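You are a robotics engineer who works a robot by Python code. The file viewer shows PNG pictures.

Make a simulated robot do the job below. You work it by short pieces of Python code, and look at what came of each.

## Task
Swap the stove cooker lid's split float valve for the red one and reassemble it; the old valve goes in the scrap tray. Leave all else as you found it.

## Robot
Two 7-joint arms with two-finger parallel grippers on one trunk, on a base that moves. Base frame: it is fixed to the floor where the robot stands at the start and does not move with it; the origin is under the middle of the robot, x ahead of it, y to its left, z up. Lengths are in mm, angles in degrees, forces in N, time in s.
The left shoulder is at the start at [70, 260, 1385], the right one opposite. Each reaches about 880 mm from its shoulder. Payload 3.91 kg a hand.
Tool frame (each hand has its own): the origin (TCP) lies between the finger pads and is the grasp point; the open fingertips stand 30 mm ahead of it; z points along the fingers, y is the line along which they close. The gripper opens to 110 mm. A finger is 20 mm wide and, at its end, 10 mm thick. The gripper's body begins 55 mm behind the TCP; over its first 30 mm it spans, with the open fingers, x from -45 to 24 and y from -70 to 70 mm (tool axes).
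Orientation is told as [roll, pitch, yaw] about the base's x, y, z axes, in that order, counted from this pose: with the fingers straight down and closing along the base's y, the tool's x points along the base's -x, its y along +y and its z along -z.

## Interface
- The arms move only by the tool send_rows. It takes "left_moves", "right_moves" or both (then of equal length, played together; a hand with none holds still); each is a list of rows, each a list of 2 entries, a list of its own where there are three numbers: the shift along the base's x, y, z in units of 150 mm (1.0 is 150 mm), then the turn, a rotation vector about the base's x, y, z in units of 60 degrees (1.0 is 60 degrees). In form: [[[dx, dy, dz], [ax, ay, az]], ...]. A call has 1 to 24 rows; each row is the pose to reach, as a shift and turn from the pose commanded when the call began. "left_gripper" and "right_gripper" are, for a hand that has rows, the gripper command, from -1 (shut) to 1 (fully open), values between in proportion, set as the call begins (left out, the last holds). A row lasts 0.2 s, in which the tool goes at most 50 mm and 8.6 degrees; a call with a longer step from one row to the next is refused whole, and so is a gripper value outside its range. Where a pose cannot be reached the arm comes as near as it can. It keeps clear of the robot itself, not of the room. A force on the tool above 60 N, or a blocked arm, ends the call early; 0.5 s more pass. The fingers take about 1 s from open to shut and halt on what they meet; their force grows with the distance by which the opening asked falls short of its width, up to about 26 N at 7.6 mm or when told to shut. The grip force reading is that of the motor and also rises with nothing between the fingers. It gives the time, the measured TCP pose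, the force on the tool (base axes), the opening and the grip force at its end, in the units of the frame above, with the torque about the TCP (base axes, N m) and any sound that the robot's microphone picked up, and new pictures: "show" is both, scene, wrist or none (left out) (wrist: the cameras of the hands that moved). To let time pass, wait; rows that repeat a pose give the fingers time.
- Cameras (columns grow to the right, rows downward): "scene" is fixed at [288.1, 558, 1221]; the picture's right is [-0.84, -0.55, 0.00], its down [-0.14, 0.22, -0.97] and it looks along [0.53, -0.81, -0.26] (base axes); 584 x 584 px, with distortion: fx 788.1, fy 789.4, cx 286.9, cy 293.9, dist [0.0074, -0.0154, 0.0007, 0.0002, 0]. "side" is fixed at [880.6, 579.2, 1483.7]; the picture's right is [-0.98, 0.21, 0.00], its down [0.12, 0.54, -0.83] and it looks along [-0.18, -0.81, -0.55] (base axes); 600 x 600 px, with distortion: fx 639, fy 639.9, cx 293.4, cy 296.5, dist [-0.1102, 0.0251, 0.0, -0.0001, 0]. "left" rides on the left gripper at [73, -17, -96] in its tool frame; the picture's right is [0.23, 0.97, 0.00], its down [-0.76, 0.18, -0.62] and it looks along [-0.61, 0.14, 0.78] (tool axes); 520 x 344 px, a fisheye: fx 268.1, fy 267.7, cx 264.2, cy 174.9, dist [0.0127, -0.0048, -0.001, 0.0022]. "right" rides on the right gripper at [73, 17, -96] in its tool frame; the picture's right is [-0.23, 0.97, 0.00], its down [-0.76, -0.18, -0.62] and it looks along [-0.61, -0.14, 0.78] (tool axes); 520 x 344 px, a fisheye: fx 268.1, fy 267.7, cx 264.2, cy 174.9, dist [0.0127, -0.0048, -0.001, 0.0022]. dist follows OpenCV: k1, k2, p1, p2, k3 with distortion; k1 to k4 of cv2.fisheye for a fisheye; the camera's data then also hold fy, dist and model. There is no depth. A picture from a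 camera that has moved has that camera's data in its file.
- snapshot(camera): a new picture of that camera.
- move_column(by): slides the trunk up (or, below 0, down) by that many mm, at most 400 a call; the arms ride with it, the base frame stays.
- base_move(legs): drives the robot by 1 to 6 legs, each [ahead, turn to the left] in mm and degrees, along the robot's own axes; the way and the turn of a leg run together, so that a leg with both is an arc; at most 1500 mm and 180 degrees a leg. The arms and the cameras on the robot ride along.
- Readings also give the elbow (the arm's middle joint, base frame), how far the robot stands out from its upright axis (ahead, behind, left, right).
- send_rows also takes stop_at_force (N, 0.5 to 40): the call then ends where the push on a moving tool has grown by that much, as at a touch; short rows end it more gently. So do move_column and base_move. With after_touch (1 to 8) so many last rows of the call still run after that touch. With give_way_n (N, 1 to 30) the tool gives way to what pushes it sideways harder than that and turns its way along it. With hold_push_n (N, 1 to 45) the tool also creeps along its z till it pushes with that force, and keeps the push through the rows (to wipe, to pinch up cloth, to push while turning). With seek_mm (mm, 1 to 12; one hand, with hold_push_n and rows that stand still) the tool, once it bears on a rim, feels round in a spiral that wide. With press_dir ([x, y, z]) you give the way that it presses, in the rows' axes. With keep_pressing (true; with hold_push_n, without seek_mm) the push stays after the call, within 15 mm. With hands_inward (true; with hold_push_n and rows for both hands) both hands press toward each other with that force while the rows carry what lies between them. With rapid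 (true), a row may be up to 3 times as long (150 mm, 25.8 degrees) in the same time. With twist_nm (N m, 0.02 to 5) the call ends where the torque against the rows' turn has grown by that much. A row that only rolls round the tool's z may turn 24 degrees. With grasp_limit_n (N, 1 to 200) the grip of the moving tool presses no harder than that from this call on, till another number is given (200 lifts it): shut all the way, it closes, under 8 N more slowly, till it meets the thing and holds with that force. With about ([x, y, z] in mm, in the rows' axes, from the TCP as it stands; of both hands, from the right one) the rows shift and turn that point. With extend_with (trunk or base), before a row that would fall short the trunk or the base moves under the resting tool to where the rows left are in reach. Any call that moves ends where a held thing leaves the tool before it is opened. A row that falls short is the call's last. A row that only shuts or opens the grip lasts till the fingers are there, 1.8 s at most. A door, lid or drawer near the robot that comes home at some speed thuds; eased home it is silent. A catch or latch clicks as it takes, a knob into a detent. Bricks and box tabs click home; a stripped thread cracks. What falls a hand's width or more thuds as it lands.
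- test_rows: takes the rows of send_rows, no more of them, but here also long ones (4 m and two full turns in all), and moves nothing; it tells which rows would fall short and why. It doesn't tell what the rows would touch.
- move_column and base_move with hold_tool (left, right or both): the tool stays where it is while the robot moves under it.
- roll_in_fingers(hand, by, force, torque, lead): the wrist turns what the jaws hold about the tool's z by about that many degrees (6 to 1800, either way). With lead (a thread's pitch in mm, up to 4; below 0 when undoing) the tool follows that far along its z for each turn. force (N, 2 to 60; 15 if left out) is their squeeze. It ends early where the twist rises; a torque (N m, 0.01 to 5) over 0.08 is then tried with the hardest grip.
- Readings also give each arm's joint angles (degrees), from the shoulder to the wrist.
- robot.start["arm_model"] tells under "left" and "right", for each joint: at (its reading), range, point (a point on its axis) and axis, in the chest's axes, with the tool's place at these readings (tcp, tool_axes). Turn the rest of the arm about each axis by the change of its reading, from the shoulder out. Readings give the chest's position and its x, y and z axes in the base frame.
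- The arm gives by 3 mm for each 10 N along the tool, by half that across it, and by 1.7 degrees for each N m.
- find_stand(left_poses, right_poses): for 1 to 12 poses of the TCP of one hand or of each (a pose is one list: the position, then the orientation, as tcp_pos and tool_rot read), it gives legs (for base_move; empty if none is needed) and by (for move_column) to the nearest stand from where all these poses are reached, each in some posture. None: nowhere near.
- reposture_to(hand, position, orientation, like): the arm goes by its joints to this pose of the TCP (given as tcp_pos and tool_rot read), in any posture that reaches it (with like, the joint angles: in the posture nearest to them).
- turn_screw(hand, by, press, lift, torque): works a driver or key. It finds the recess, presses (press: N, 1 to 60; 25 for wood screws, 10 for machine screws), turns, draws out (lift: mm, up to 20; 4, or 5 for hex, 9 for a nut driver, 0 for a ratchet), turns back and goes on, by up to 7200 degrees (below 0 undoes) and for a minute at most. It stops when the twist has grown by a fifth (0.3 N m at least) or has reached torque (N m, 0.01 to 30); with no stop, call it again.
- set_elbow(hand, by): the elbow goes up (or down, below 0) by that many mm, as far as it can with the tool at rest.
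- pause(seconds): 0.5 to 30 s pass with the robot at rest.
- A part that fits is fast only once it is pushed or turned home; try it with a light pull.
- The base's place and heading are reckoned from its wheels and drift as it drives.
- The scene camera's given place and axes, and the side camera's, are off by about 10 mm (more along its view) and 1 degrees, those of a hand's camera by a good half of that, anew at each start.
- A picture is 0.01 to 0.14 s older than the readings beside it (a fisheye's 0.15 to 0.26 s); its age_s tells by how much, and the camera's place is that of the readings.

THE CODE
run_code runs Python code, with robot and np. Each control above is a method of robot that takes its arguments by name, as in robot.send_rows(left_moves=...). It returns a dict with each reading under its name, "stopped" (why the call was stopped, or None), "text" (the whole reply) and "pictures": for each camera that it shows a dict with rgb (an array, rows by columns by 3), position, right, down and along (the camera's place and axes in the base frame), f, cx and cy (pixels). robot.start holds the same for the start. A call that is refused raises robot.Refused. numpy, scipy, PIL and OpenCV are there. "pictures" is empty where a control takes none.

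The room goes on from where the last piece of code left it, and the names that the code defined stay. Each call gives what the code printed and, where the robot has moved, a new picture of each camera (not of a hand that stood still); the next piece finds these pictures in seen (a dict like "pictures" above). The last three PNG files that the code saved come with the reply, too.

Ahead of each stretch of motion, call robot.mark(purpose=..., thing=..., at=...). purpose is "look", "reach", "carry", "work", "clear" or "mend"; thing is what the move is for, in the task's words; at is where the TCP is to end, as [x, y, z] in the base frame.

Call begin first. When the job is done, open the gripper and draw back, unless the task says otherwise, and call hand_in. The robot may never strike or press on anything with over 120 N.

Request:
begin()

```text
The code runs in /workdir/runs/start0.
t: 0.0
left_tcp_pos: [602.5, 181.3, 1168.3]
left_tool_rot: [0.0, 0.0, 0.0]
left_wrist_force: [-0.4, 0.6, -0.5]
left_wrist_torque: [-0.02, -0.02, 0.01]
left_gripper_width: 109.9
left_grip_force: 0.0
left_joint angles: [101.7, 17.9, -102.9, 76.3, -83.7, 13.0, 147.8]
left_elbow: [432.2, 346.3, 1455.2]
right_tcp_pos: [556.0, -303.9, 1143.2]
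right_tool_rot: [0.0, 0.1, 0.0]
right_wrist_force: [-0.4, 0.4, -0.2]
right_wrist_torque: [0.02, -0.02, 0.01]
right_gripper_width: 109.9
right_grip_force: 0.0
right_joint angles: [110.7, -23.5, 122.6, 95.9, 64.2, 16.4, -160.7]
right_elbow: [409.7, -131.8, 1494.8]
trunk travel left (down, up): [-895.0, 45.0]
robot x, y, heading: [-1.1, -3.0, 0.1]
stands out: [654.0, 284.0, 425.0, 374.0]
chest position: [-0.4, -0.4, 1385.4]
chest axes: [[1.0, 0.0, -0.0002], [0.0, 1.0, 0.0], [0.0002, 0.0, 1.0]]
at 0 s; pictures: scene, right, left, side
```

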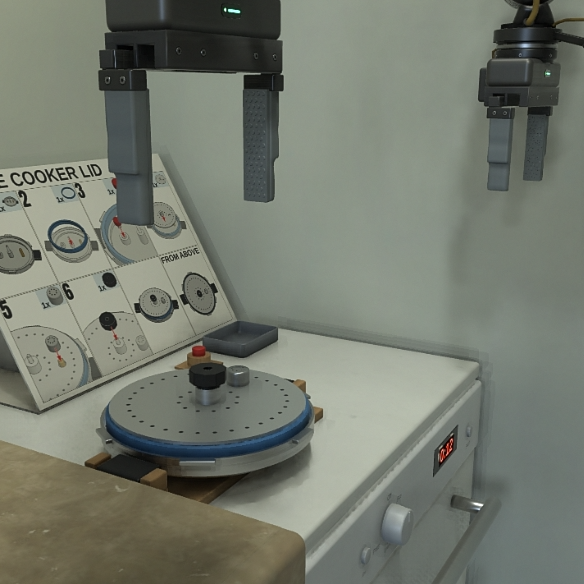

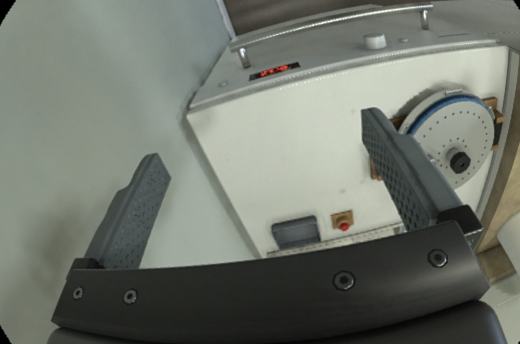

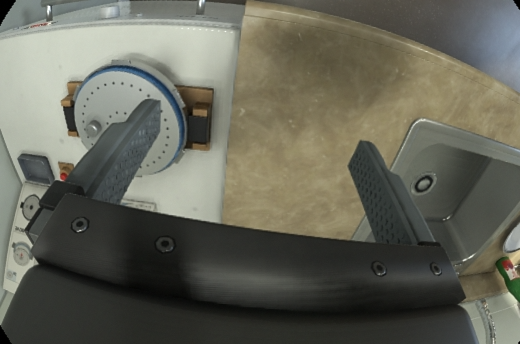

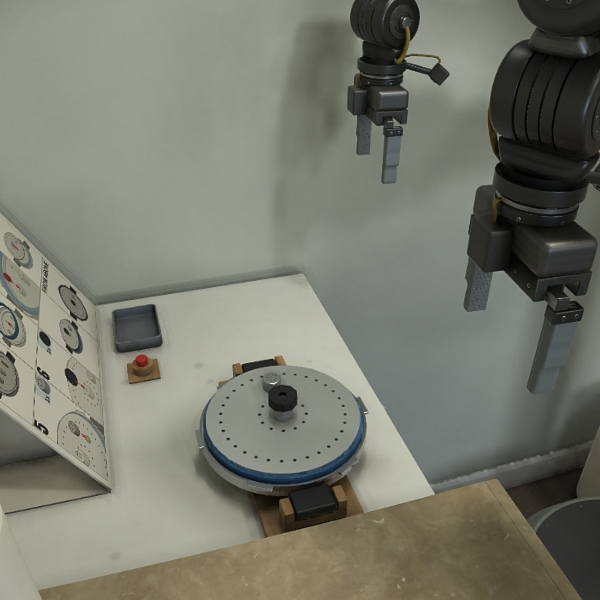

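```python
from PIL import Image
import cv2
print(robot.start.keys())
P=robot.start['pictures']
for k,v in P.items():
    print(k,{a:(b if a!='rgb' else b.shape) for a,b in v.items()})
def crop(p,box,s,name):
    im=Image.fromarray(p['rgb']).crop(box); im=im.resize((int(im.width*s),int(im.height*s)),Image.LANCZOS); im.save(name)
crop(P['scene'],(0,140,260,420),4,'a.png')
crop(P['scene'],(70,310,340,520),4,'b.png')
crop(P['side'],(100,290,400,550),4,'c.png')
print(robot.start['arm_model'])
```

```text
dict_keys(['stopped', 'text', 't', 'left_tcp_pos', 'left_tool_rot', 'left_wrist_force', 'left_wrist_torque', 'left_gripper_width', 'left_grip_force', 'left_joint angles', 'left_elbow', 'right_tcp_pos', 'right_tool_rot', 'right_wrist_force', 'right_wrist_torque', 'right_gripper_width', 'right_grip_force', 'right_joint angles', 'right_elbow', 'trunk travel left (down, up)', 'robot x, y, heading', 'stands out', 'chest position', 'chest axes', 'pictures', 'arm_model'])
scene {'position': array([ 288.1,  558. , 1221. ]), 'right': array([-0.8383, -0.5452,  0.    ]), 'down': array([-0.1429,  0.2197, -0.9651]), 'along': array([ 0.5261, -0.809 , -0.2621]), 'f': 788.1, 'cx': 286.9, 'cy': 293.9, 'fy': 789.4, 'dist': array([ 0.0074, -0.0154,  0.0007,  0.0002,  0.    ]), 'model': 'radial', 'age_s': 0.066, 'rgb': (584, 584, 3)}
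right {'position': array([ 482.9, -286.3, 1240.3]), 'right': array([2.265e-01, 9.740e-01, 1.000e-04]), 'down': array([ 0.7622, -0.1773,  0.6227]), 'along': array([ 0.6065, -0.1409, -0.7825]), 'f': 268.1, 'cx': 264.2, 'cy': 174.9, 'fy': 267.7, 'dist': array([ 0.0127, -0.0048, -0.001 ,  0.0022]), 'model': 'fisheye', 'age_s': 0.175, 'rgb': (344, 520, 3)}
left {'position': array([ 528.2,  164.4, 1265.2]), 'right': array([-2.285e-01,  9.735e-01,  7.000e-04]), 'down': array([0.7624, 0.1786, 0.622 ]), 'along': array([ 0.6053,  0.1426, -0.783 ]), 'f': 268.1, 'cx': 264.2, 'cy': 174.9, 'fy': 267.7, 'dist': array([ 0.0127, -0.0048, -0.001 ,  0.0022]), 'model': 'fisheye', 'age_s': 0.202, 'rgb': (344, 520, 3)}
side {'position': array([ 880.6,  579.2, 1483.7]), 'right': array([-0.9769,  0.2138,  0.    ]), 'down': array([ 0.1182,  0.5399, -0.8334]), 'along': array([-0.1782, -0.8141, -0.5527]), 'f': 639.0, 'cx': 293.4, 'cy': 296.5, 'fy': 639.9, 'dist': array([-1.102e-01,  2.510e-02,  0.000e+00, -1.000e-04,  0.000e+00]), 'model': 'radial', 'age_s': 0.092, 'rgb': (600, 600, 3)}
{'left': {'at': [101.65, 17.93, -102.9, 76.29, -83.65, 12.97, 147.82], 'range': [[-66.0, 170.0], [-23.0, 147.0], [-147.0, 147.0], [2.0, 144.0], [-84.0, 84.0], [-115.0, 115.0], [-172.0, 172.0]], 'point': [[69.7, 187.7, 0.1], [69.7, 260.1, 0.1], [175.5, 295.1, 21.9], [432.8, 347.9, 68.0], [586.1, 171.8, 49.9], [600.8, 181.1, -25.6], [600.8, 181.1, -80.6]], 'axis': [[0.0, -1.0, 0.0], [-0.2022, 0.0, 0.9793], [-0.9318, -0.3079, -0.1924], [0.1298, 0.2124, -0.9685], [-0.8248, -0.519, -0.2244], [-0.5326, 0.8464, 0.0001], [0.0001, 0.0, 1.0]], 'slides': [False, False, False, False, False, False, False], 'tcp': [600.8, 181.1, -215.6], 'tool_axes': [[-1.0, -0.0001, 0.0001], [-0.0001, 1.0, 0.0], [-0.0001, 0.0, -1.0]]}, 'right':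 {'at': [110.69, -23.49, 122.62, 95.89, 64.24, 16.43, -160.69], 'range': [[-66.0, 170.0], [-23.0, 147.0], [-147.0, 147.0], [2.0, 144.0], [-84.0, 84.0], [-115.0, 115.0], [-172.0, 172.0]], 'point': [[69.7, -187.8, 0.1], [69.7, -260.2, 0.1], [167.1, -214.9, 36.9], [410.0, -133.3, 110.8], [534.1, -311.3, 22.9], [554.8, -304.0, -51.5], [554.8, -304.0, -106.5]], 'axis': [[0.0, -1.0, 0.0], [0.3536, 0.0, -0.9354], [0.8579, 0.3986, 0.3243], [0.0968, 0.4944, -0.8638], [0.9051, 0.3173, 0.283], [-0.3308, 0.9437, 0.0], [0.0002, 0.0001, -1.0]], 'slides': [False, False, False, False, False, False, False], 'tcp': [554.8, -304.0, -241.5], 'tool_axes': [[-1.0, -0.0001, -0.0002], [-0.0001, 1.0, 0.0001], [0.0002, 0.0001, -1.0]]}}
at 0 s; pictures: a.png, b.png, c.png
```

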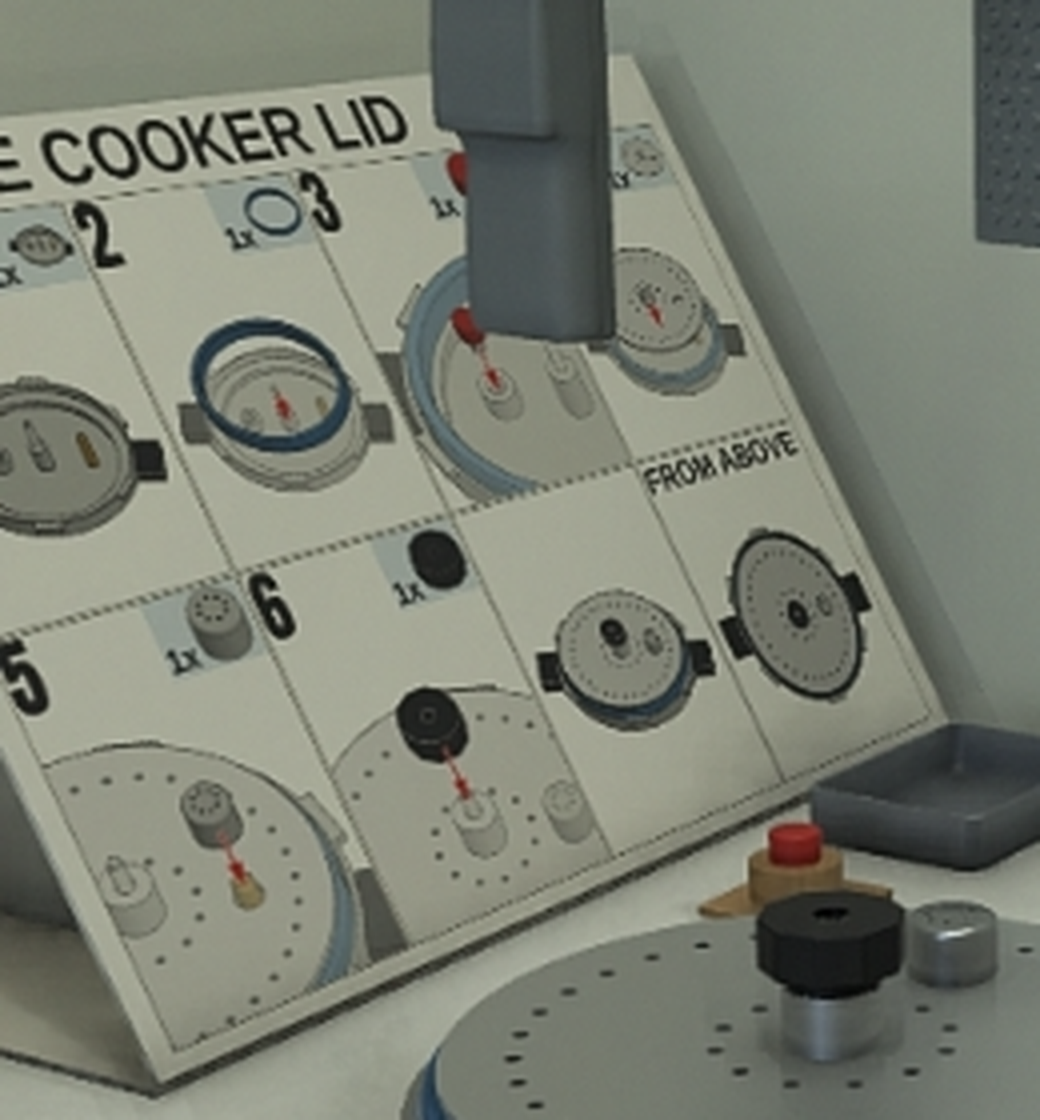

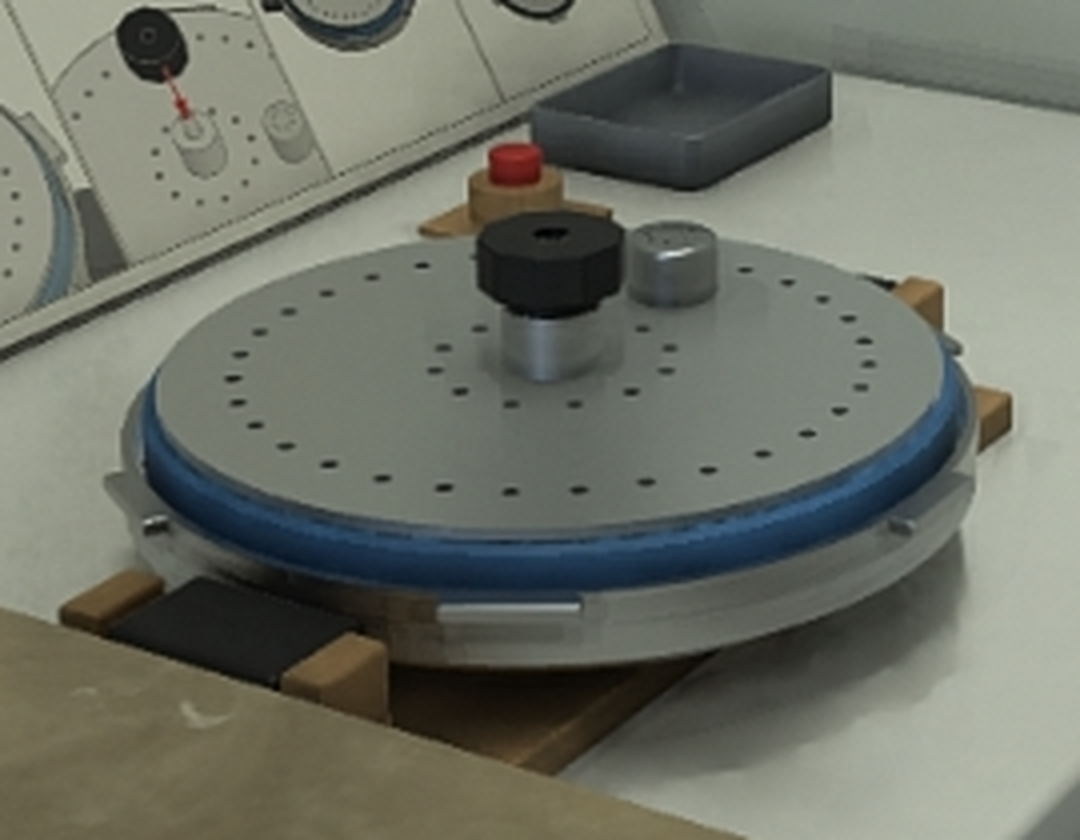

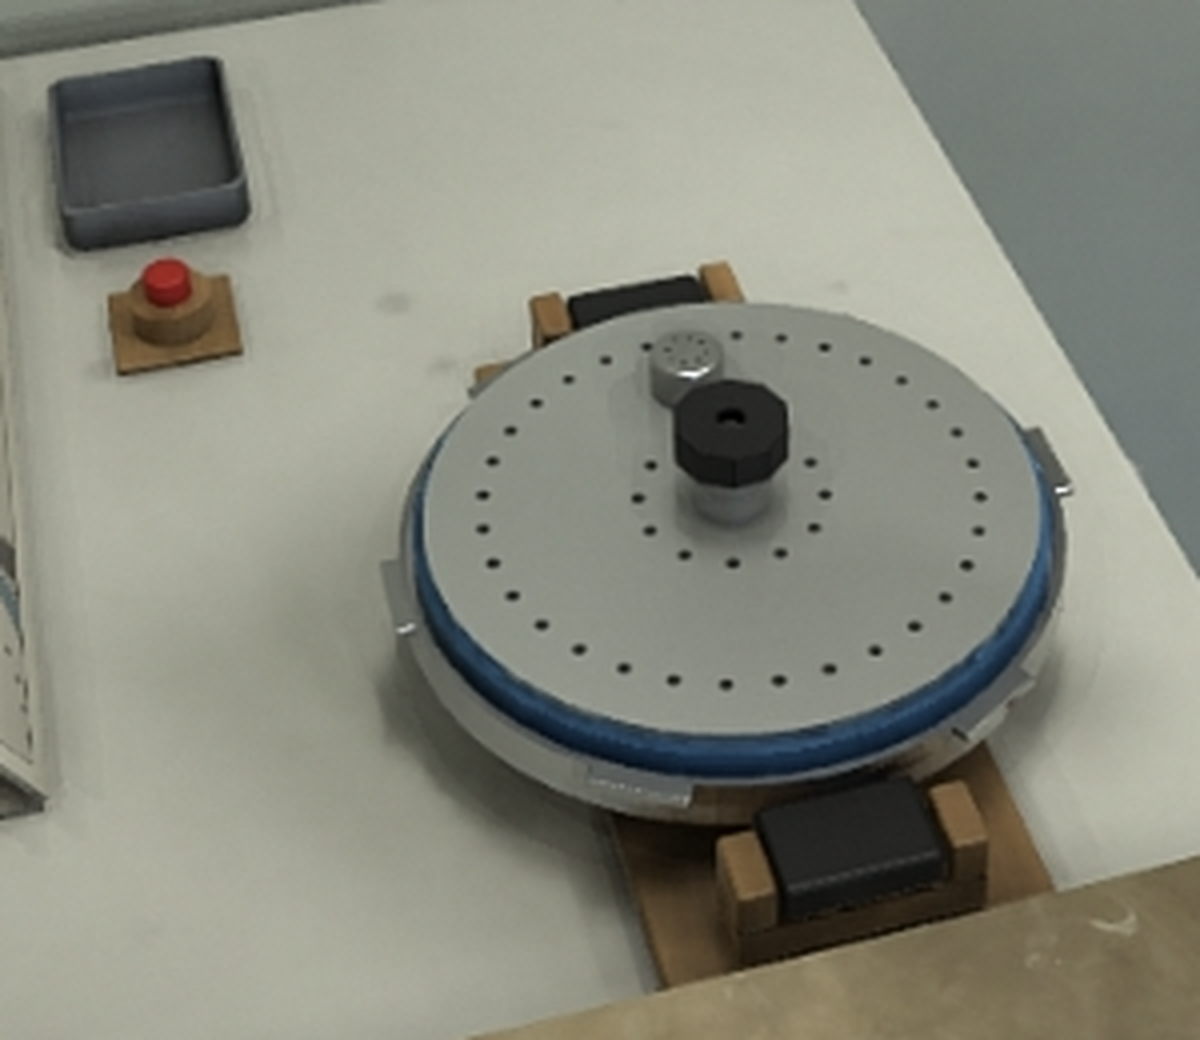

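```python
from scipy.spatial.transform import Rotation as Rot
from scipy.optimize import least_squares
def Kof(p): return np.array([[p['f'],0,p['cx']],[0,p['fy'],p['cy']],[0,0,1.]])
def Rof(p):
    R=np.array([p['right'],p['down'],p['along']],float)
    u,s,vt=np.linalg.svd(R); return u@vt
def ray(p,uv):
    uv=np.array(uv,float).reshape(-1,1,2)
    if p['model']=='fisheye': n=cv2.fisheye.undistortPoints(uv,Kof(p),np.array(p['dist'],float))
    else: n=cv2.undistortPoints(uv,Kof(p),np.array(p['dist'],float))
    n=n.reshape(-1,2); d=np.c_[n,np.ones(len(n))]@Rof(p); d/=np.linalg.norm(d,axis=1)[:,None]
    return d if len(d)>1 else d[0]
def proj(p,X):
    X=np.array(X,float).reshape(-1,3); c=(X-p['position'])@Rof(p).T
    if p['model']=='fisheye': uv,_=cv2.fisheye.projectPoints(c.reshape(-1,1,3),np.zeros(3),np.zeros(3),Kof(p),np.array(p['dist'],float))
    else: uv,_=cv2.projectPoints(c,np.zeros(3),np.zeros(3),Kof(p),np.array(p['dist'],float))
    uv=uv.reshape(-1,2); return uv if len(uv)>1 else uv[0]
def onz(p,uv,z):
    d=np.atleast_2d(ray(p,uv)); t=(z-p['position'][2])/d[:,2]; X=p['position']+d*t[:,None]
    return X if len(X)>1 else X[0]
def tri(*obs):
    A=np.zeros((3,3));b=np.zeros(3)
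    for p,uv in obs:
        d=ray(p,uv); M=np.eye(3)-np.outer(d,d); A+=M; b+=M@p['position']
    X=np.linalg.solve(A,b)
    return X.round(1),[round(float(np.linalg.norm(np.cross(X-p['position'],ray(p,uv)))),1) for p,uv in obs]
def cc(x0,y0,s,u,v): return (x0+(u+.5)/s-.5,y0+(v+.5)/s-.5)
S=lambda u,v:(P['scene'],cc(70,310,4,u,v)); D=lambda u,v:(P['side'],cc(100,290,4,u,v))
print('knob top',tri(S(550,233),D(731,416)))
print('cap top',tri(S(673,237),D(686,351)))
print('red top',tri(S(516,150),D(166,272)))
print('tray corner',tri(S(830,68),D(218,58)), tri(S(680,45),D(50,85)),tri(S(690,140),D(245,178)),tri(S(533,103),D(65,213)))
print('table corner',tri((P['scene'],(479,362)),(P['side'],(303,273))))
crop(P['side'],(0,190,130,520),4,'a.png')
crop(P['right'],(250,60,520,270),4,'b.png')
crop(P['left'],(0,40,260,300),4,'c.png')
```

```text
knob top (array([762.9, -19.2, 938. ]), [5.4, 5.4])
cap top (array([767., -76., 918.]), [5.5, 5.5])
red top (array([ 945.2, -225.1,  865.4]), [6.2, 6.2])
tray corner (array([ 920.4, -381.2,  857.7]), [5.7, 5.7]) (array([ 994.2, -385.1,  852.6]), [6.6, 6.6]) (array([ 913.1, -283.7,  860. ]), [3.9, 3.9]) (array([ 985.5, -282.9,  858.2]), [7.2, 7.2])
table corner (array([ 632.4, -461.1,  835.1]), [4.7, 4.7])
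at 0 s; pictures: a.png, b.png, c.png
```

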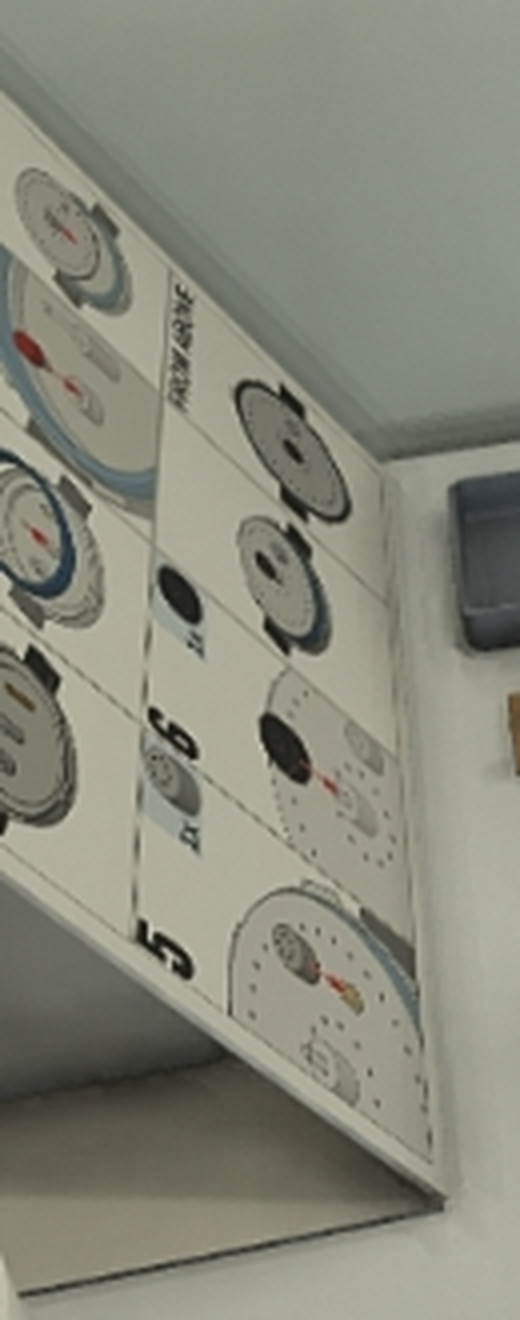

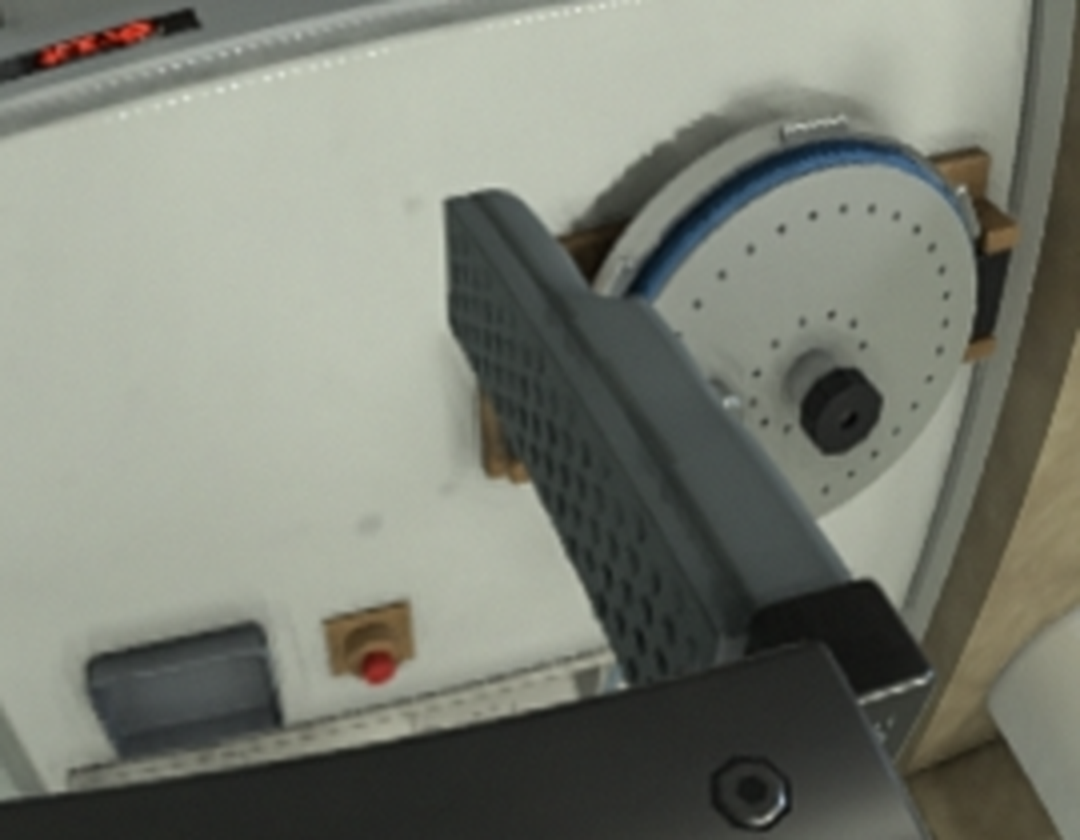

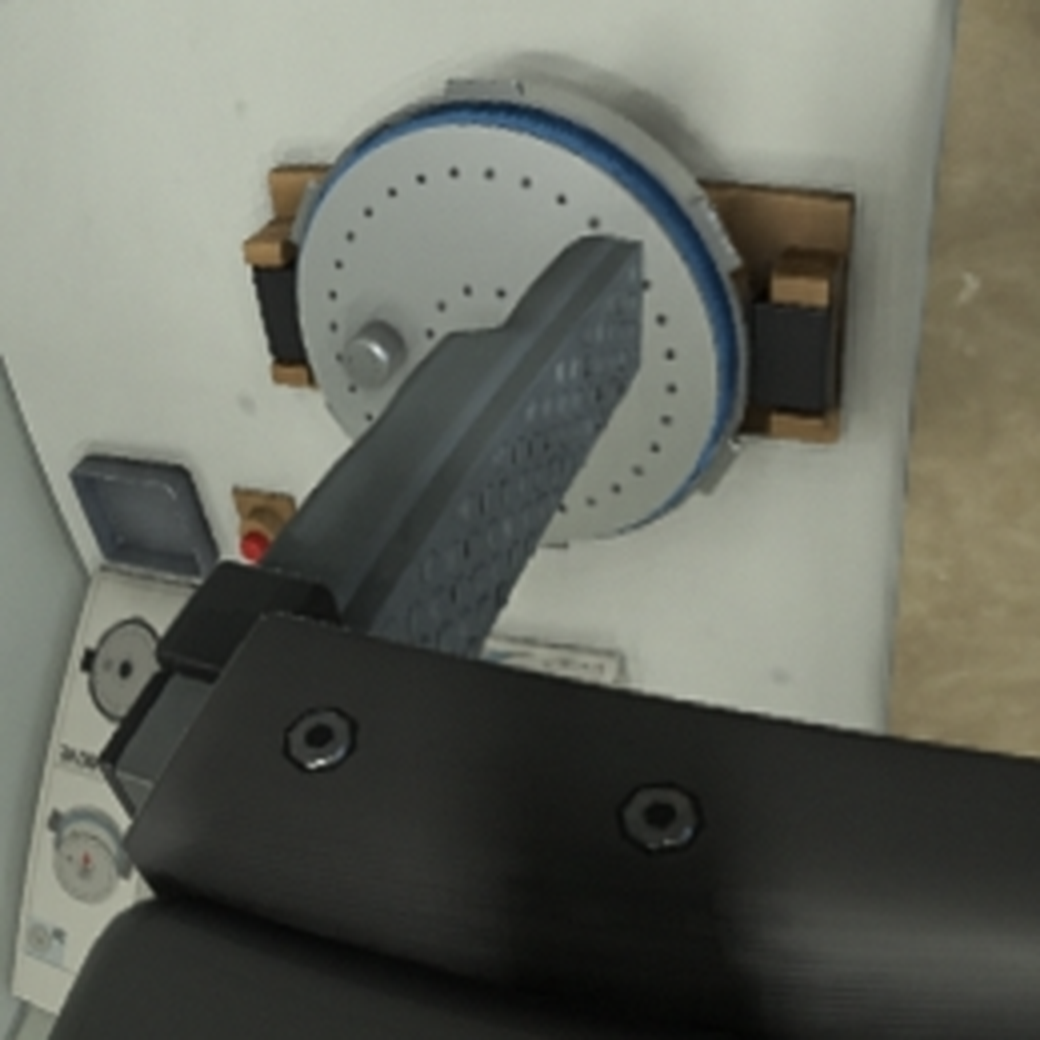

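```python
Rp=[[763,-19,950,0,0,0],[767,-76,930,0,0,0],[763,40,880,0,0,0],[945,-225,880,0,0,0],[950,-330,890,0,0,0],[763,-19,1050,0,0,0],[750,-300,870,0,0,0],[945,-225,980,0,0,0]]
Lp=[[763,-19,930,0,0,0],[763,-19,1030,0,0,0],[720,260,1030,0,0,0]]
r=robot.find_stand(left_poses=Lp,right_poses=Rp); print(r)
r=robot.find_stand(right_poses=Rp); print(r)
r=robot.find_stand(left_poses=Lp); print(r)
print('handle',tri((P['scene'],(479,362)),(P['side'],(303,273))))
for uv in [(435,494),(498,480),(303,273),(100,305),(110,490)]:
    print(uv,onz(P['side'],uv,838).round())
print(tri((P['scene'],(301,540)),(P['side'],(497,480))))
print(tri((P['scene'],(40,413)),(P['side'],(110,491))))
print(tri((P['scene'],(478,504)),(P['right'],(237,48))))
crop(P['scene'],(440,0,584,210),5,'a.png')
crop(P['scene'],(80,0,300,240),4,'b.png')
crop(P['side'],(330,60,600,410),3,'c.png')
```

```text
{'stopped': None, 'text': 'legs: [[0.0, -26.6], [335.4, 0.0], [0.0, 41.6]]\nby: -400.0', 'legs': [[0.0, -26.6], [335.4, 0.0], [0.0, 41.6]], 'by': -400.0, 'pictures': {}}
{'stopped': None, 'text': 'legs: [[0.0, -14.0], [309.2, 0.0], [0.0, 29.0]]\nby: -300.0', 'legs': [[0.0, -14.0], [309.2, 0.0], [0.0, 29.0]], 'by': -300.0, 'pictures': {}}
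{'stopped': None, 'text': 'legs: [[0.0, -33.7], [270.4, 0.0], [0.0, 33.7]]\nby: 0.0', 'legs': [[0.0, -33.7], [270.4, 0.0], [0.0, 33.7]], 'by': 0.0, 'pictures': {}}
handle (array([ 632.4, -461.1,  835.1]), [4.7, 4.7])
(435, 494) [594. 106. 838.]
(498, 480) [505. 104. 838.]
(303, 273) [ 637. -448.  838.]
(100, 305) [1020. -420.  838.]
(110, 490) [995.  13. 838.]
(array([544.9, 150.8, 909.8]), [5.0, 5.0])
(array([993.4,   8.8, 842.8]), [7.6, 7.6])
(array([ 583.1, -365.6,  678.4]), [3.2, 3.2])
at 0 s; pictures: scene, side, a.png, b.png, c.png
```

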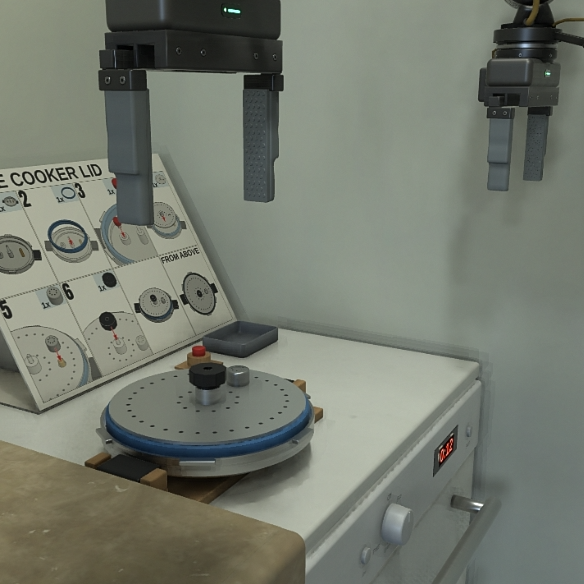

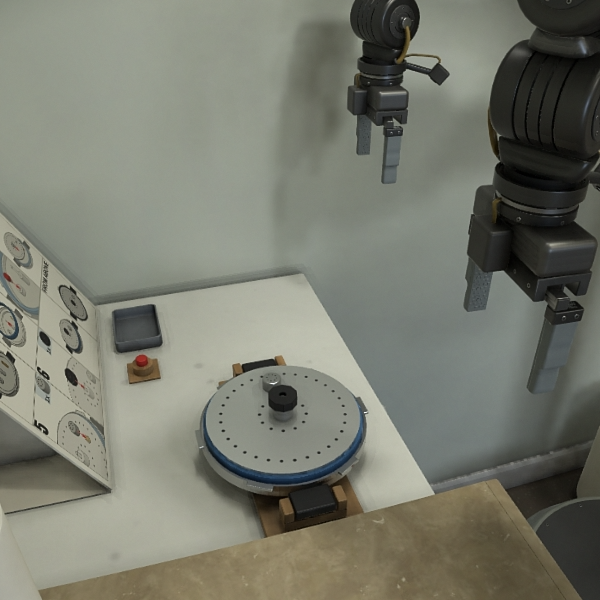

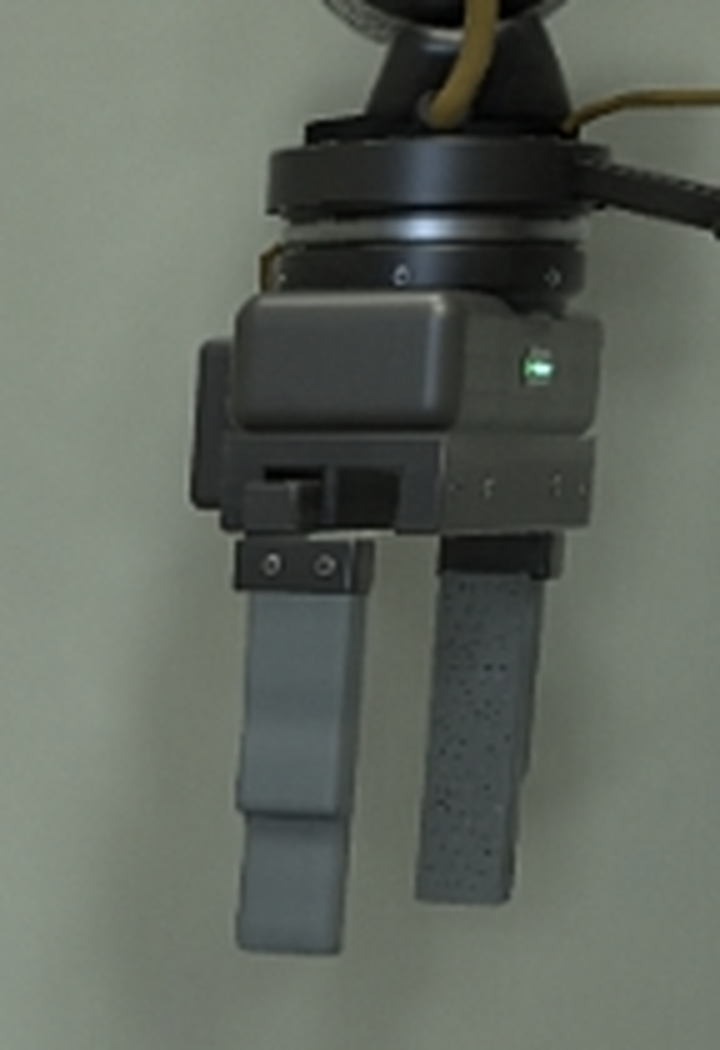

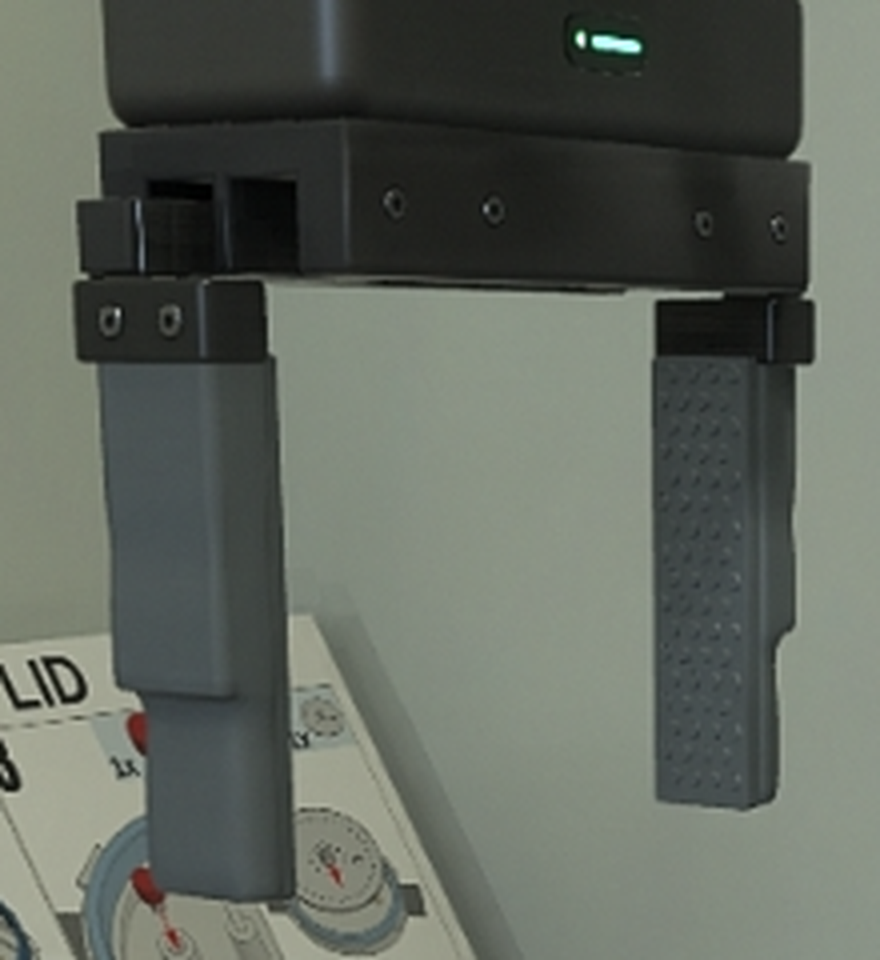

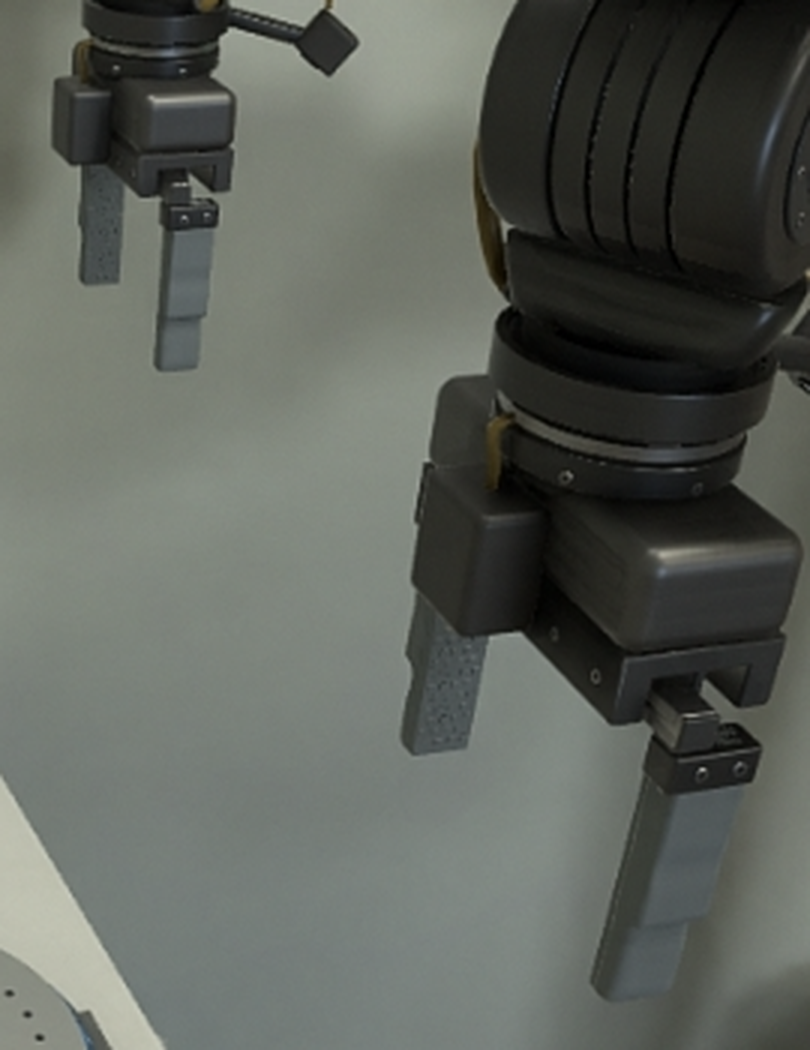

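```python
crop(P['side'],(420,400,600,600),5,'a.png')
crop(P['right'],(150,0,520,130),3,'b.png')
for z in (0,150,250,300,400):
    print(z,[onz(P['side'],uv,z).round()[:2] for uv in [(527,520),(540,509),(560,501),(580,497),(599,496)]])
AM=robot.start['arm_model']
def fk(h,q):
    m=AM[h]; T=np.eye(4); pts=[]
    for i in range(7):
        a=np.array(m['axis'][i]);a=a/np.linalg.norm(a);p=np.array(m['point'][i])
        pts.append(T[:3,:3]@p+T[:3,3])
        R=Rot.from_rotvec(a*np.radians(q[i]-m['at'][i])).as_matrix()
        Ti=np.eye(4);Ti[:3,:3]=R;Ti[:3,3]=p-R@p
        T=T@Ti
    return T[:3,:3]@np.array(m['tcp'])+T[:3,3], T[:3,:3]@np.array(m['tool_axes']).T, np.array(pts)
R0=np.diag([-1.,1,-1])
def Rtool(rpy): return Rot.from_euler('xyz',rpy,degrees=True).as_matrix()@R0
def ik(h,pos,rpy,q0,chest,head=0):
    Rc=Rot.from_euler('z',head,degrees=True).as_matrix()
    pt=Rc.T@(np.array(pos)-chest); Rt=Rc.T@Rtool(rpy)
    lo,hi=np.array(AM[h]['range']).T
    q0=np.clip(q0,lo+.01,hi-.01)
    def f(q):
        p,R,_=fk(h,q); return np.r_[p-pt,300*Rot.from_matrix(R@Rt.T).as_rotvec(),0.01*(q-q0)]
    s=least_squares(f,q0,bounds=(lo,hi))
    p,R,pts=fk(h,s.x)
    return s.x,np.linalg.norm(s.fun[:6]),pts@Rc.T+chest
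for bx in (200,230,260):
  for cz in (1385,1285,1185,1100):
    out=[]
    q=np.array(AM['right']['at'])
    for p in Rp:
        q1,e,pts=ik('right',p[:3],p[3:],q,np.array([bx,0,cz]))
        out.append(round(e))
    q=np.array(AM['left']['at'])
    for p in Lp:
        q1,e,pts=ik('left',p[:3],p[3:],q,np.array([bx,0,cz]))
        out.append(round(e))
    print(bx,cz,out)
```

```text
0 [array([   5., -360.]), array([ -51., -386.]), array([-123., -397.]), array([-189., -395.]), array([-246., -384.])]
150 [array([  93., -265.]), array([  43., -288.]), array([ -21., -298.]), array([ -81., -296.]), array([-132., -286.])]
250 [array([ 152., -202.]), array([ 106., -223.]), array([  46., -232.]), array([  -9., -231.]), array([ -56., -221.])]
300 [array([ 182., -170.]), array([ 137., -191.]), array([  80., -199.]), array([  27., -198.]), array([ -19., -189.])]
400 [array([ 241., -107.]), array([ 200., -125.]), array([ 148., -134.]), array([ 100., -132.]), array([  57., -124.])]
200 1385 [30, 52, 13, 62, 66, 48, 0, 37, 0, 0, 0]
200 1285 [48, 70, 32, 37, 42, 64, 0, 26, 0, 0, 0]
200 1185 [64, 75, 38, 26, 31, 72, 0, 27, 0, 0, 0]
200 1100 [71, 66, 61, 26, 31, 77, 0, 39, 0, 0, 0]
230 1385 [50, 72, 31, 39, 43, 70, 0, 14, 0, 0, 0]
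230 1285 [70, 91, 52, 14, 19, 89, 0, 3, 0, 0, 0]
230 1185 [89, 96, 61, 3, 8, 99, 0, 6, 0, 0, 0]
230 1100 [98, 88, 88, 5, 10, 99, 0, 18, 0, 0, 0]
260 1385 [71, 91, 50, 17, 21, 91, 0, 0, 0, 0, 0]
260 1285 [91, 110, 73, 0, 0, 116, 0, 0, 0, 11, 0]
260 1185 [116, 116, 86, 0, 0, 124, 0, 0, 11, 13, 0]
260 1100 [124, 109, 115, 0, 0, 120, 8, 0, 14, 2, 0]
at 0 s; pictures: a.png, b.png
```

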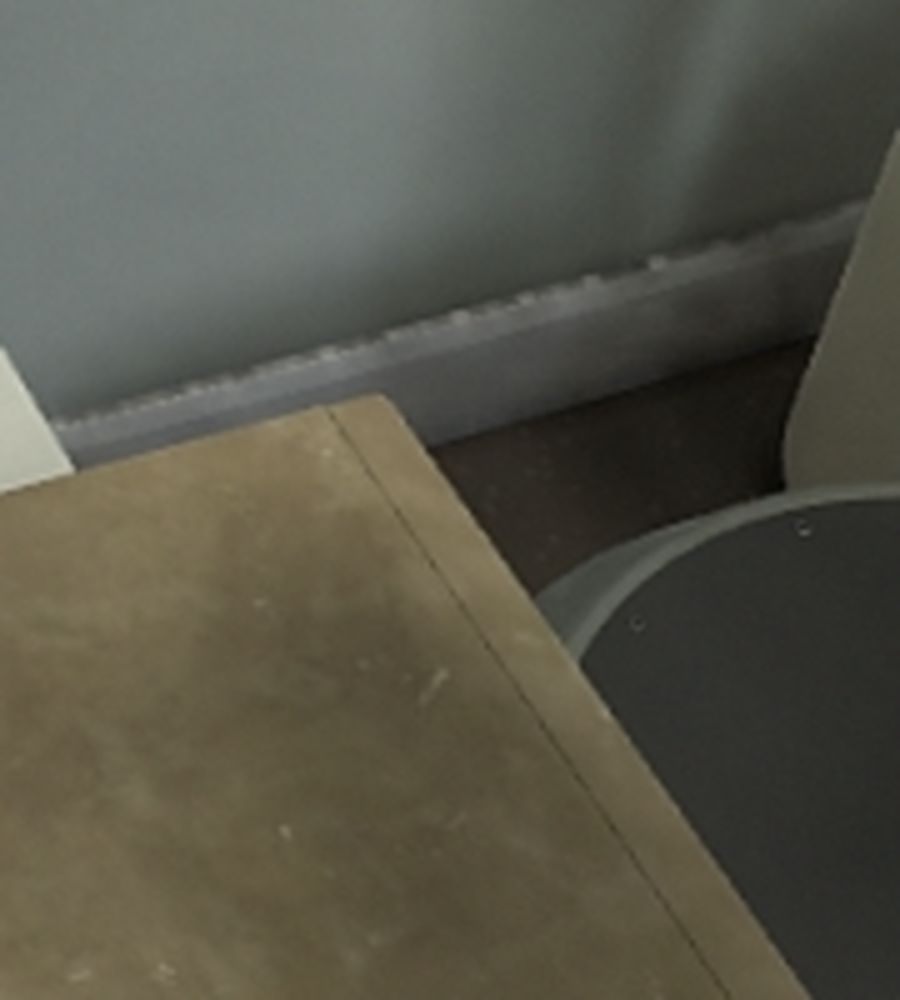

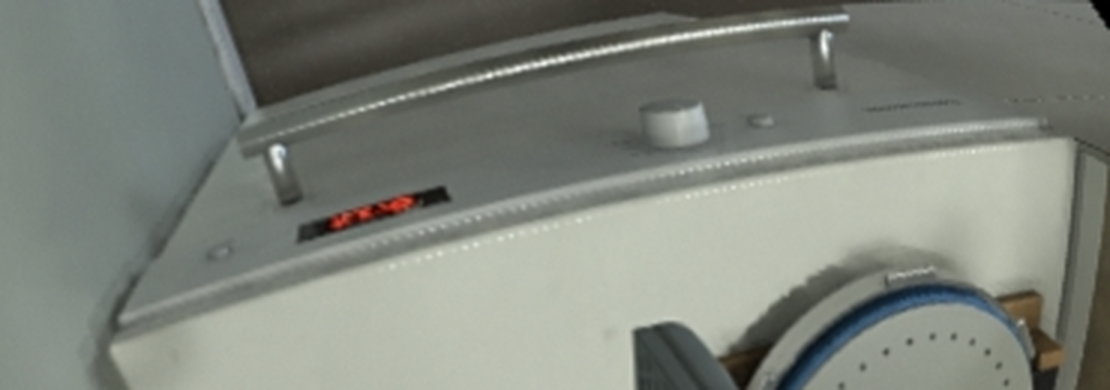

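```python
import time
def fkf(h):
    m=AM[h]; A=np.array(m['axis']);A/=np.linalg.norm(A,axis=1)[:,None];Pp=np.array(m['point']);at=np.array(m['at'])
    Ks=[np.array([[0,-a[2],a[1]],[a[2],0,-a[0]],[-a[1],a[0],0]]) for a in A]; K2=[k@k for k in Ks]
    tcp=np.array(m['tcp']); TA=np.array(m['tool_axes']).T
    def f(q):
        th=np.radians(q-at); R=np.eye(3);t=np.zeros(3);pts=np.zeros((7,3));ax=np.zeros((7,3))
        for i in range(7):
            pts[i]=R@Pp[i]+t; ax[i]=R@A[i]
            Ri=np.eye(3)+np.sin(th[i])*Ks[i]+(1-np.cos(th[i]))*K2[i]
            t=t+R@(Pp[i]-Ri@Pp[i]); R=R@Ri
        return R@tcp+t,R@TA,pts,ax
    return f
FK={h:fkf(h) for h in AM}
def ik(h,pos,rpy,q0,chest,head=0,it=80,center=0.0):
    Rc=Rot.from_euler('z',head,degrees=True).as_matrix()
    pt=Rc.T@(np.array(pos,float)-chest); Rt=Rc.T@Rtool(rpy)
    lo,hi=np.array(AM[h]['range']).T; q=np.clip(np.array(q0,float),lo,hi); mid=(lo+hi)/2; half=(hi-lo)/2
    for k in range(it):
        p,R,pts,ax=FK[h](q)
        e=np.r_[pt-p,300*cv2.Rodrigues(Rt@R.T)[0].ravel()]
        if np.linalg.norm(e)<0.05 and (center==0 or k>it-15): break
        J=np.r_[np.cross(ax,p-pts).T,300*ax.T]
        free=np.ones(7,bool)
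        g=-center*((q-mid)/half)**5*(k<it-15)
        for _ in range(3):
            Jf=J*free; Ji=Jf.T@np.linalg.inv(Jf@Jf.T+100*np.eye(6))
            dq=np.degrees(Ji@e)+(np.eye(7)-Ji@Jf)@(g*free)
            bad=((q<=lo)&(dq<0))|((q>=hi)&(dq>0))
            if not bad.any(): break
            free&=~bad
        dq*=min(1,15/max(1e-9,np.abs(dq).max())); q=np.clip(q+dq,lo,hi)
    p,R,pts,ax=FK[h](q)
    e=np.r_[pt-p,300*cv2.Rodrigues(Rt@R.T)[0].ravel()]
    return q,np.linalg.norm(e),pts@Rc.T+chest
rng=np.random.default_rng(0)
def sols(h,pos,rpy,chest,head=0,n=30):
    lo,hi=np.array(AM[h]['range']).T; out=[]
    for i in range(n):
        q,e,pts=ik(h,pos,rpy,rng.uniform(lo,hi),chest,head,center=8)
        if e<1 and not any(np.abs(q-o[0]).max()<15 for o in out): out.append((q,pts))
    return out
np.set_printoptions(suppress=True,linewidth=160,precision=2)
t0=time.time()
for cz in (1285,1150):
  for p in [Rp[0],Rp[3],Rp[6]]:
    print(cz,p)
    for q,pts in sols('right',p[:3],p[3:],np.array([255,0,cz])): print('   ',q.round(),pts[3].round())
  for p in [Lp[0],Lp[2]]:
    print(cz,'L',p)
    for q,pts in sols('left',p[:3],p[3:],np.array([255,0,cz])): print('   ',q.round(),pts[3].round())
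print(time.time()-t0)
```

```text
1285 [763, -19, 950, 0, 0, 0]
    [ 106.   -7. -135.   90.  -43.   16. -172.] [ 688. -189. 1369.]
    [  88.    2. -101.   84.  -79.   -1.  172.] [ 703. -241. 1263.]
1285 [945, -225, 880, 0, 0, 0]
    [  82.   -2. -141.   22.  -55.   41.  131.] [ 695. -230. 1207.]
    [ 55.   1.   2.  37. -41. -92.  39.] [ 652. -266. 1092.]
    [  81.   -4.  140.   21.   56.   42. -124.] [ 696. -251. 1204.]
    [ 50.  -2.  -2.  46.  -3. -96.   6.] [ 635. -244. 1066.]
    [ 51.  -4.  -6.  44.  20. -96. -13.] [ 637. -233. 1072.]
1285 [750, -300, 870, 0, 0, 0]
    [  79.   40. -103.   97.  -71.  -11.  146.] [ 626. -481. 1217.]
    [  94.  -23.  131.  100.   50.   -3. -164.] [ 683. -134. 1287.]
1285 L [763, -19, 930, 0, 0, 0]
    [  85.   -5. -102.   75.  -78.   -2.  170.] [ 698.  200. 1247.]
    [ 103.  -13. -134.   83.  -44.   17. -172.] [ 685.  156. 1343.]
1285 L [720, 260, 1030, 0, 0, 0]
    [ 107.   37. -114.  118.  -72.    6.  169.] [ 632.  468. 1365.]
    [-64. 147.  51. 119. -59.   8. 170.] [ 630.  446. 1412.]
1150 [763, -19, 950, 0, 0, 0]
    [ 121.   -3. -127.   95.  -49.   28. -171.] [ 656. -212. 1329.]
1150 [945, -225, 880, 0, 0, 0]
    [  96.    4. -123.   34.  -75.   30.  122.] [ 704. -262. 1172.]
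    [  95.  -10.  122.   32.   77.   29. -113.] [ 702. -218. 1168.]
    [ 79. -10.   3.  10.  84. -85. -74.] [ 696. -193. 1109.]
1150 [750, -300, 870, 0, 0, 0]
    [-65. 146.  43. 111. -53.   9. 161.] [ 628. -454. 1269.]
    [ 102.   41. -113.  109.  -73.    4.  157.] [ 624. -487. 1203.]
1150 L [763, -19, 930, 0, 0, 0]
    [ 119.   -9. -127.   90.  -47.   28. -169.] [ 658.  174. 1311.]
1150 L [720, 260, 1030, 0, 0, 0]
    [-46. 147.  53. 118. -64.  27. 170.] [ 576.  445. 1367.]
    [ 127.   36. -116.  118.  -74.   25.  168.] [ 589.  461. 1334.]
15.199153184890747
at 0 s; pictures: none, as the robot has not moved
```

```python
def ik3(h,pos,rpy,q0,j3,chest,head=0,it=40):
    Rc=Rot.from_euler('z',head,degrees=True).as_matrix()
    pt=Rc.T@(np.array(pos,float)-chest); Rt=Rc.T@Rtool(rpy)
    q=np.array(q0,float); q[2]=j3; free=np.ones(7); free[2]=0
    for k in range(it):
        p,R,pts,ax=FK[h](q)
        e=np.r_[pt-p,300*cv2.Rodrigues(Rt@R.T)[0].ravel()]
        if np.linalg.norm(e)<0.1: break
        J=np.r_[np.cross(ax,p-pts).T,300*ax.T]*free
        dq=np.degrees(J.T@np.linalg.solve(J@J.T+20*np.eye(6),e)); dq*=min(1,15/max(1e-9,np.abs(dq).max())); q=q+dq
        q[3]=max(q[3],2)
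    return q,np.linalg.norm(e),pts@Rc.T+chest
def manifold(h,pos,rpy,chest,head):
    lo,hi=np.array(AM[h]['range']).T; res={}
    q0,e,_=ik3(h,pos,rpy,[45,0,0,60,0,-90,0],0,chest,head,80)
    for sg in (1,-1):
        q=q0
        for j3 in range(0,141*sg,10*sg):
            q,e,pts=ik3(h,pos,rpy,q,j3,chest,head)
            qq=q.copy(); qq[6]=(qq[6]+180)%360-180
            res[j3]=(qq,e,pts,min((qq-lo).min(),(hi-qq).min()))
    return res
def show(h,pos,rpy,chest,head):
    r=manifold(h,pos,rpy,chest,head)
    return ''.join('?' if r[j][1]>1 else ('.' if r[j][3]<0 else str(min(9,int(r[j][3]/3)))) for j in sorted(r))
print(' '*34+'-140          0           140')
for cz in (1385,1340,1285):
    ch=np.array([260,18,cz])
    for nm,p in [('seat',[763,40,890]),('seat up',[763,40,980]),('mid',[850,-100,990]),('red',[945,-225,885]),('red up',[945,-225,980]),('tray',[945,-325,900])]:
        print(cz,'R %-26s'%nm,show('right',p,[0,0,0],ch,8))
    for nm,p in [('knob',[763,-19,955]),('cap',[767,-76,935]),('up',[763,-19,1020]),('park',[760,250,945]),('hold',[760,290,1020])]:
        print(cz,'L %-26s'%nm,show('left',p,[0,0,-60],ch,8))
ch=np.array([0,0,1385])
for p in ([650,-280,1100],[680,-260,1100],[700,-260,1100],[680,-260,1050],[650,-260,1050]):
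    print(p,show('right',p,[0,0,0],ch,0))
```

```text
-140          0           140
1385 R seat                       ???.......34432........??????
1385 R seat up                    .............................
1385 R mid                        .............................
1385 R red                        ?????????????????????????????
1385 R red up                     ?????????????3333????????????
1385 R tray                       ?????????????????????????????
1385 L knob                       ..00000......????????????????
1385 L cap                        .????????...?????????????????
1385 L up                         ???...................???????
1385 L park                       ...........0000..............
1385 L hold                       .............................
1340 R seat                       .........011110..............
1340 R seat up                    .............................
1340 R mid                        .............................
1340 R red                        ??????????????66?????????????
1340 R red up                     ???????????..0110.???????????
1340 R tray                       ???????????????74433332334652
1340 L knob                       ???????..00......????????????
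1340 L cap                        ??????????..?????????????????
1340 L up                         ............................?
1340 L park                       .............................
1340 L hold                       .............................
1285 R seat                       .............................
1285 R seat up                    .............................
1285 R mid                        .............................
1285 R red                        ?????????????2332????????????
1285 R red up                     ????......................???
1285 R tray                       ??????????????2222???????????
1285 L knob                       ...........................??
1285 L cap                        ?????????.....???????????????
1285 L up                         .............................
1285 L park                       .............................
1285 L hold                       .............................
[650, -280, 1100] ?...........................?
[680, -260, 1100] ???????????.......???????????
[700, -260, 1100] ????????????00000????????????
[680, -260, 1050] ????????????11111????????????
[650, -260, 1050] ?????????...........?????????
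at 0 s; pictures: none, as the robot has not moved
```

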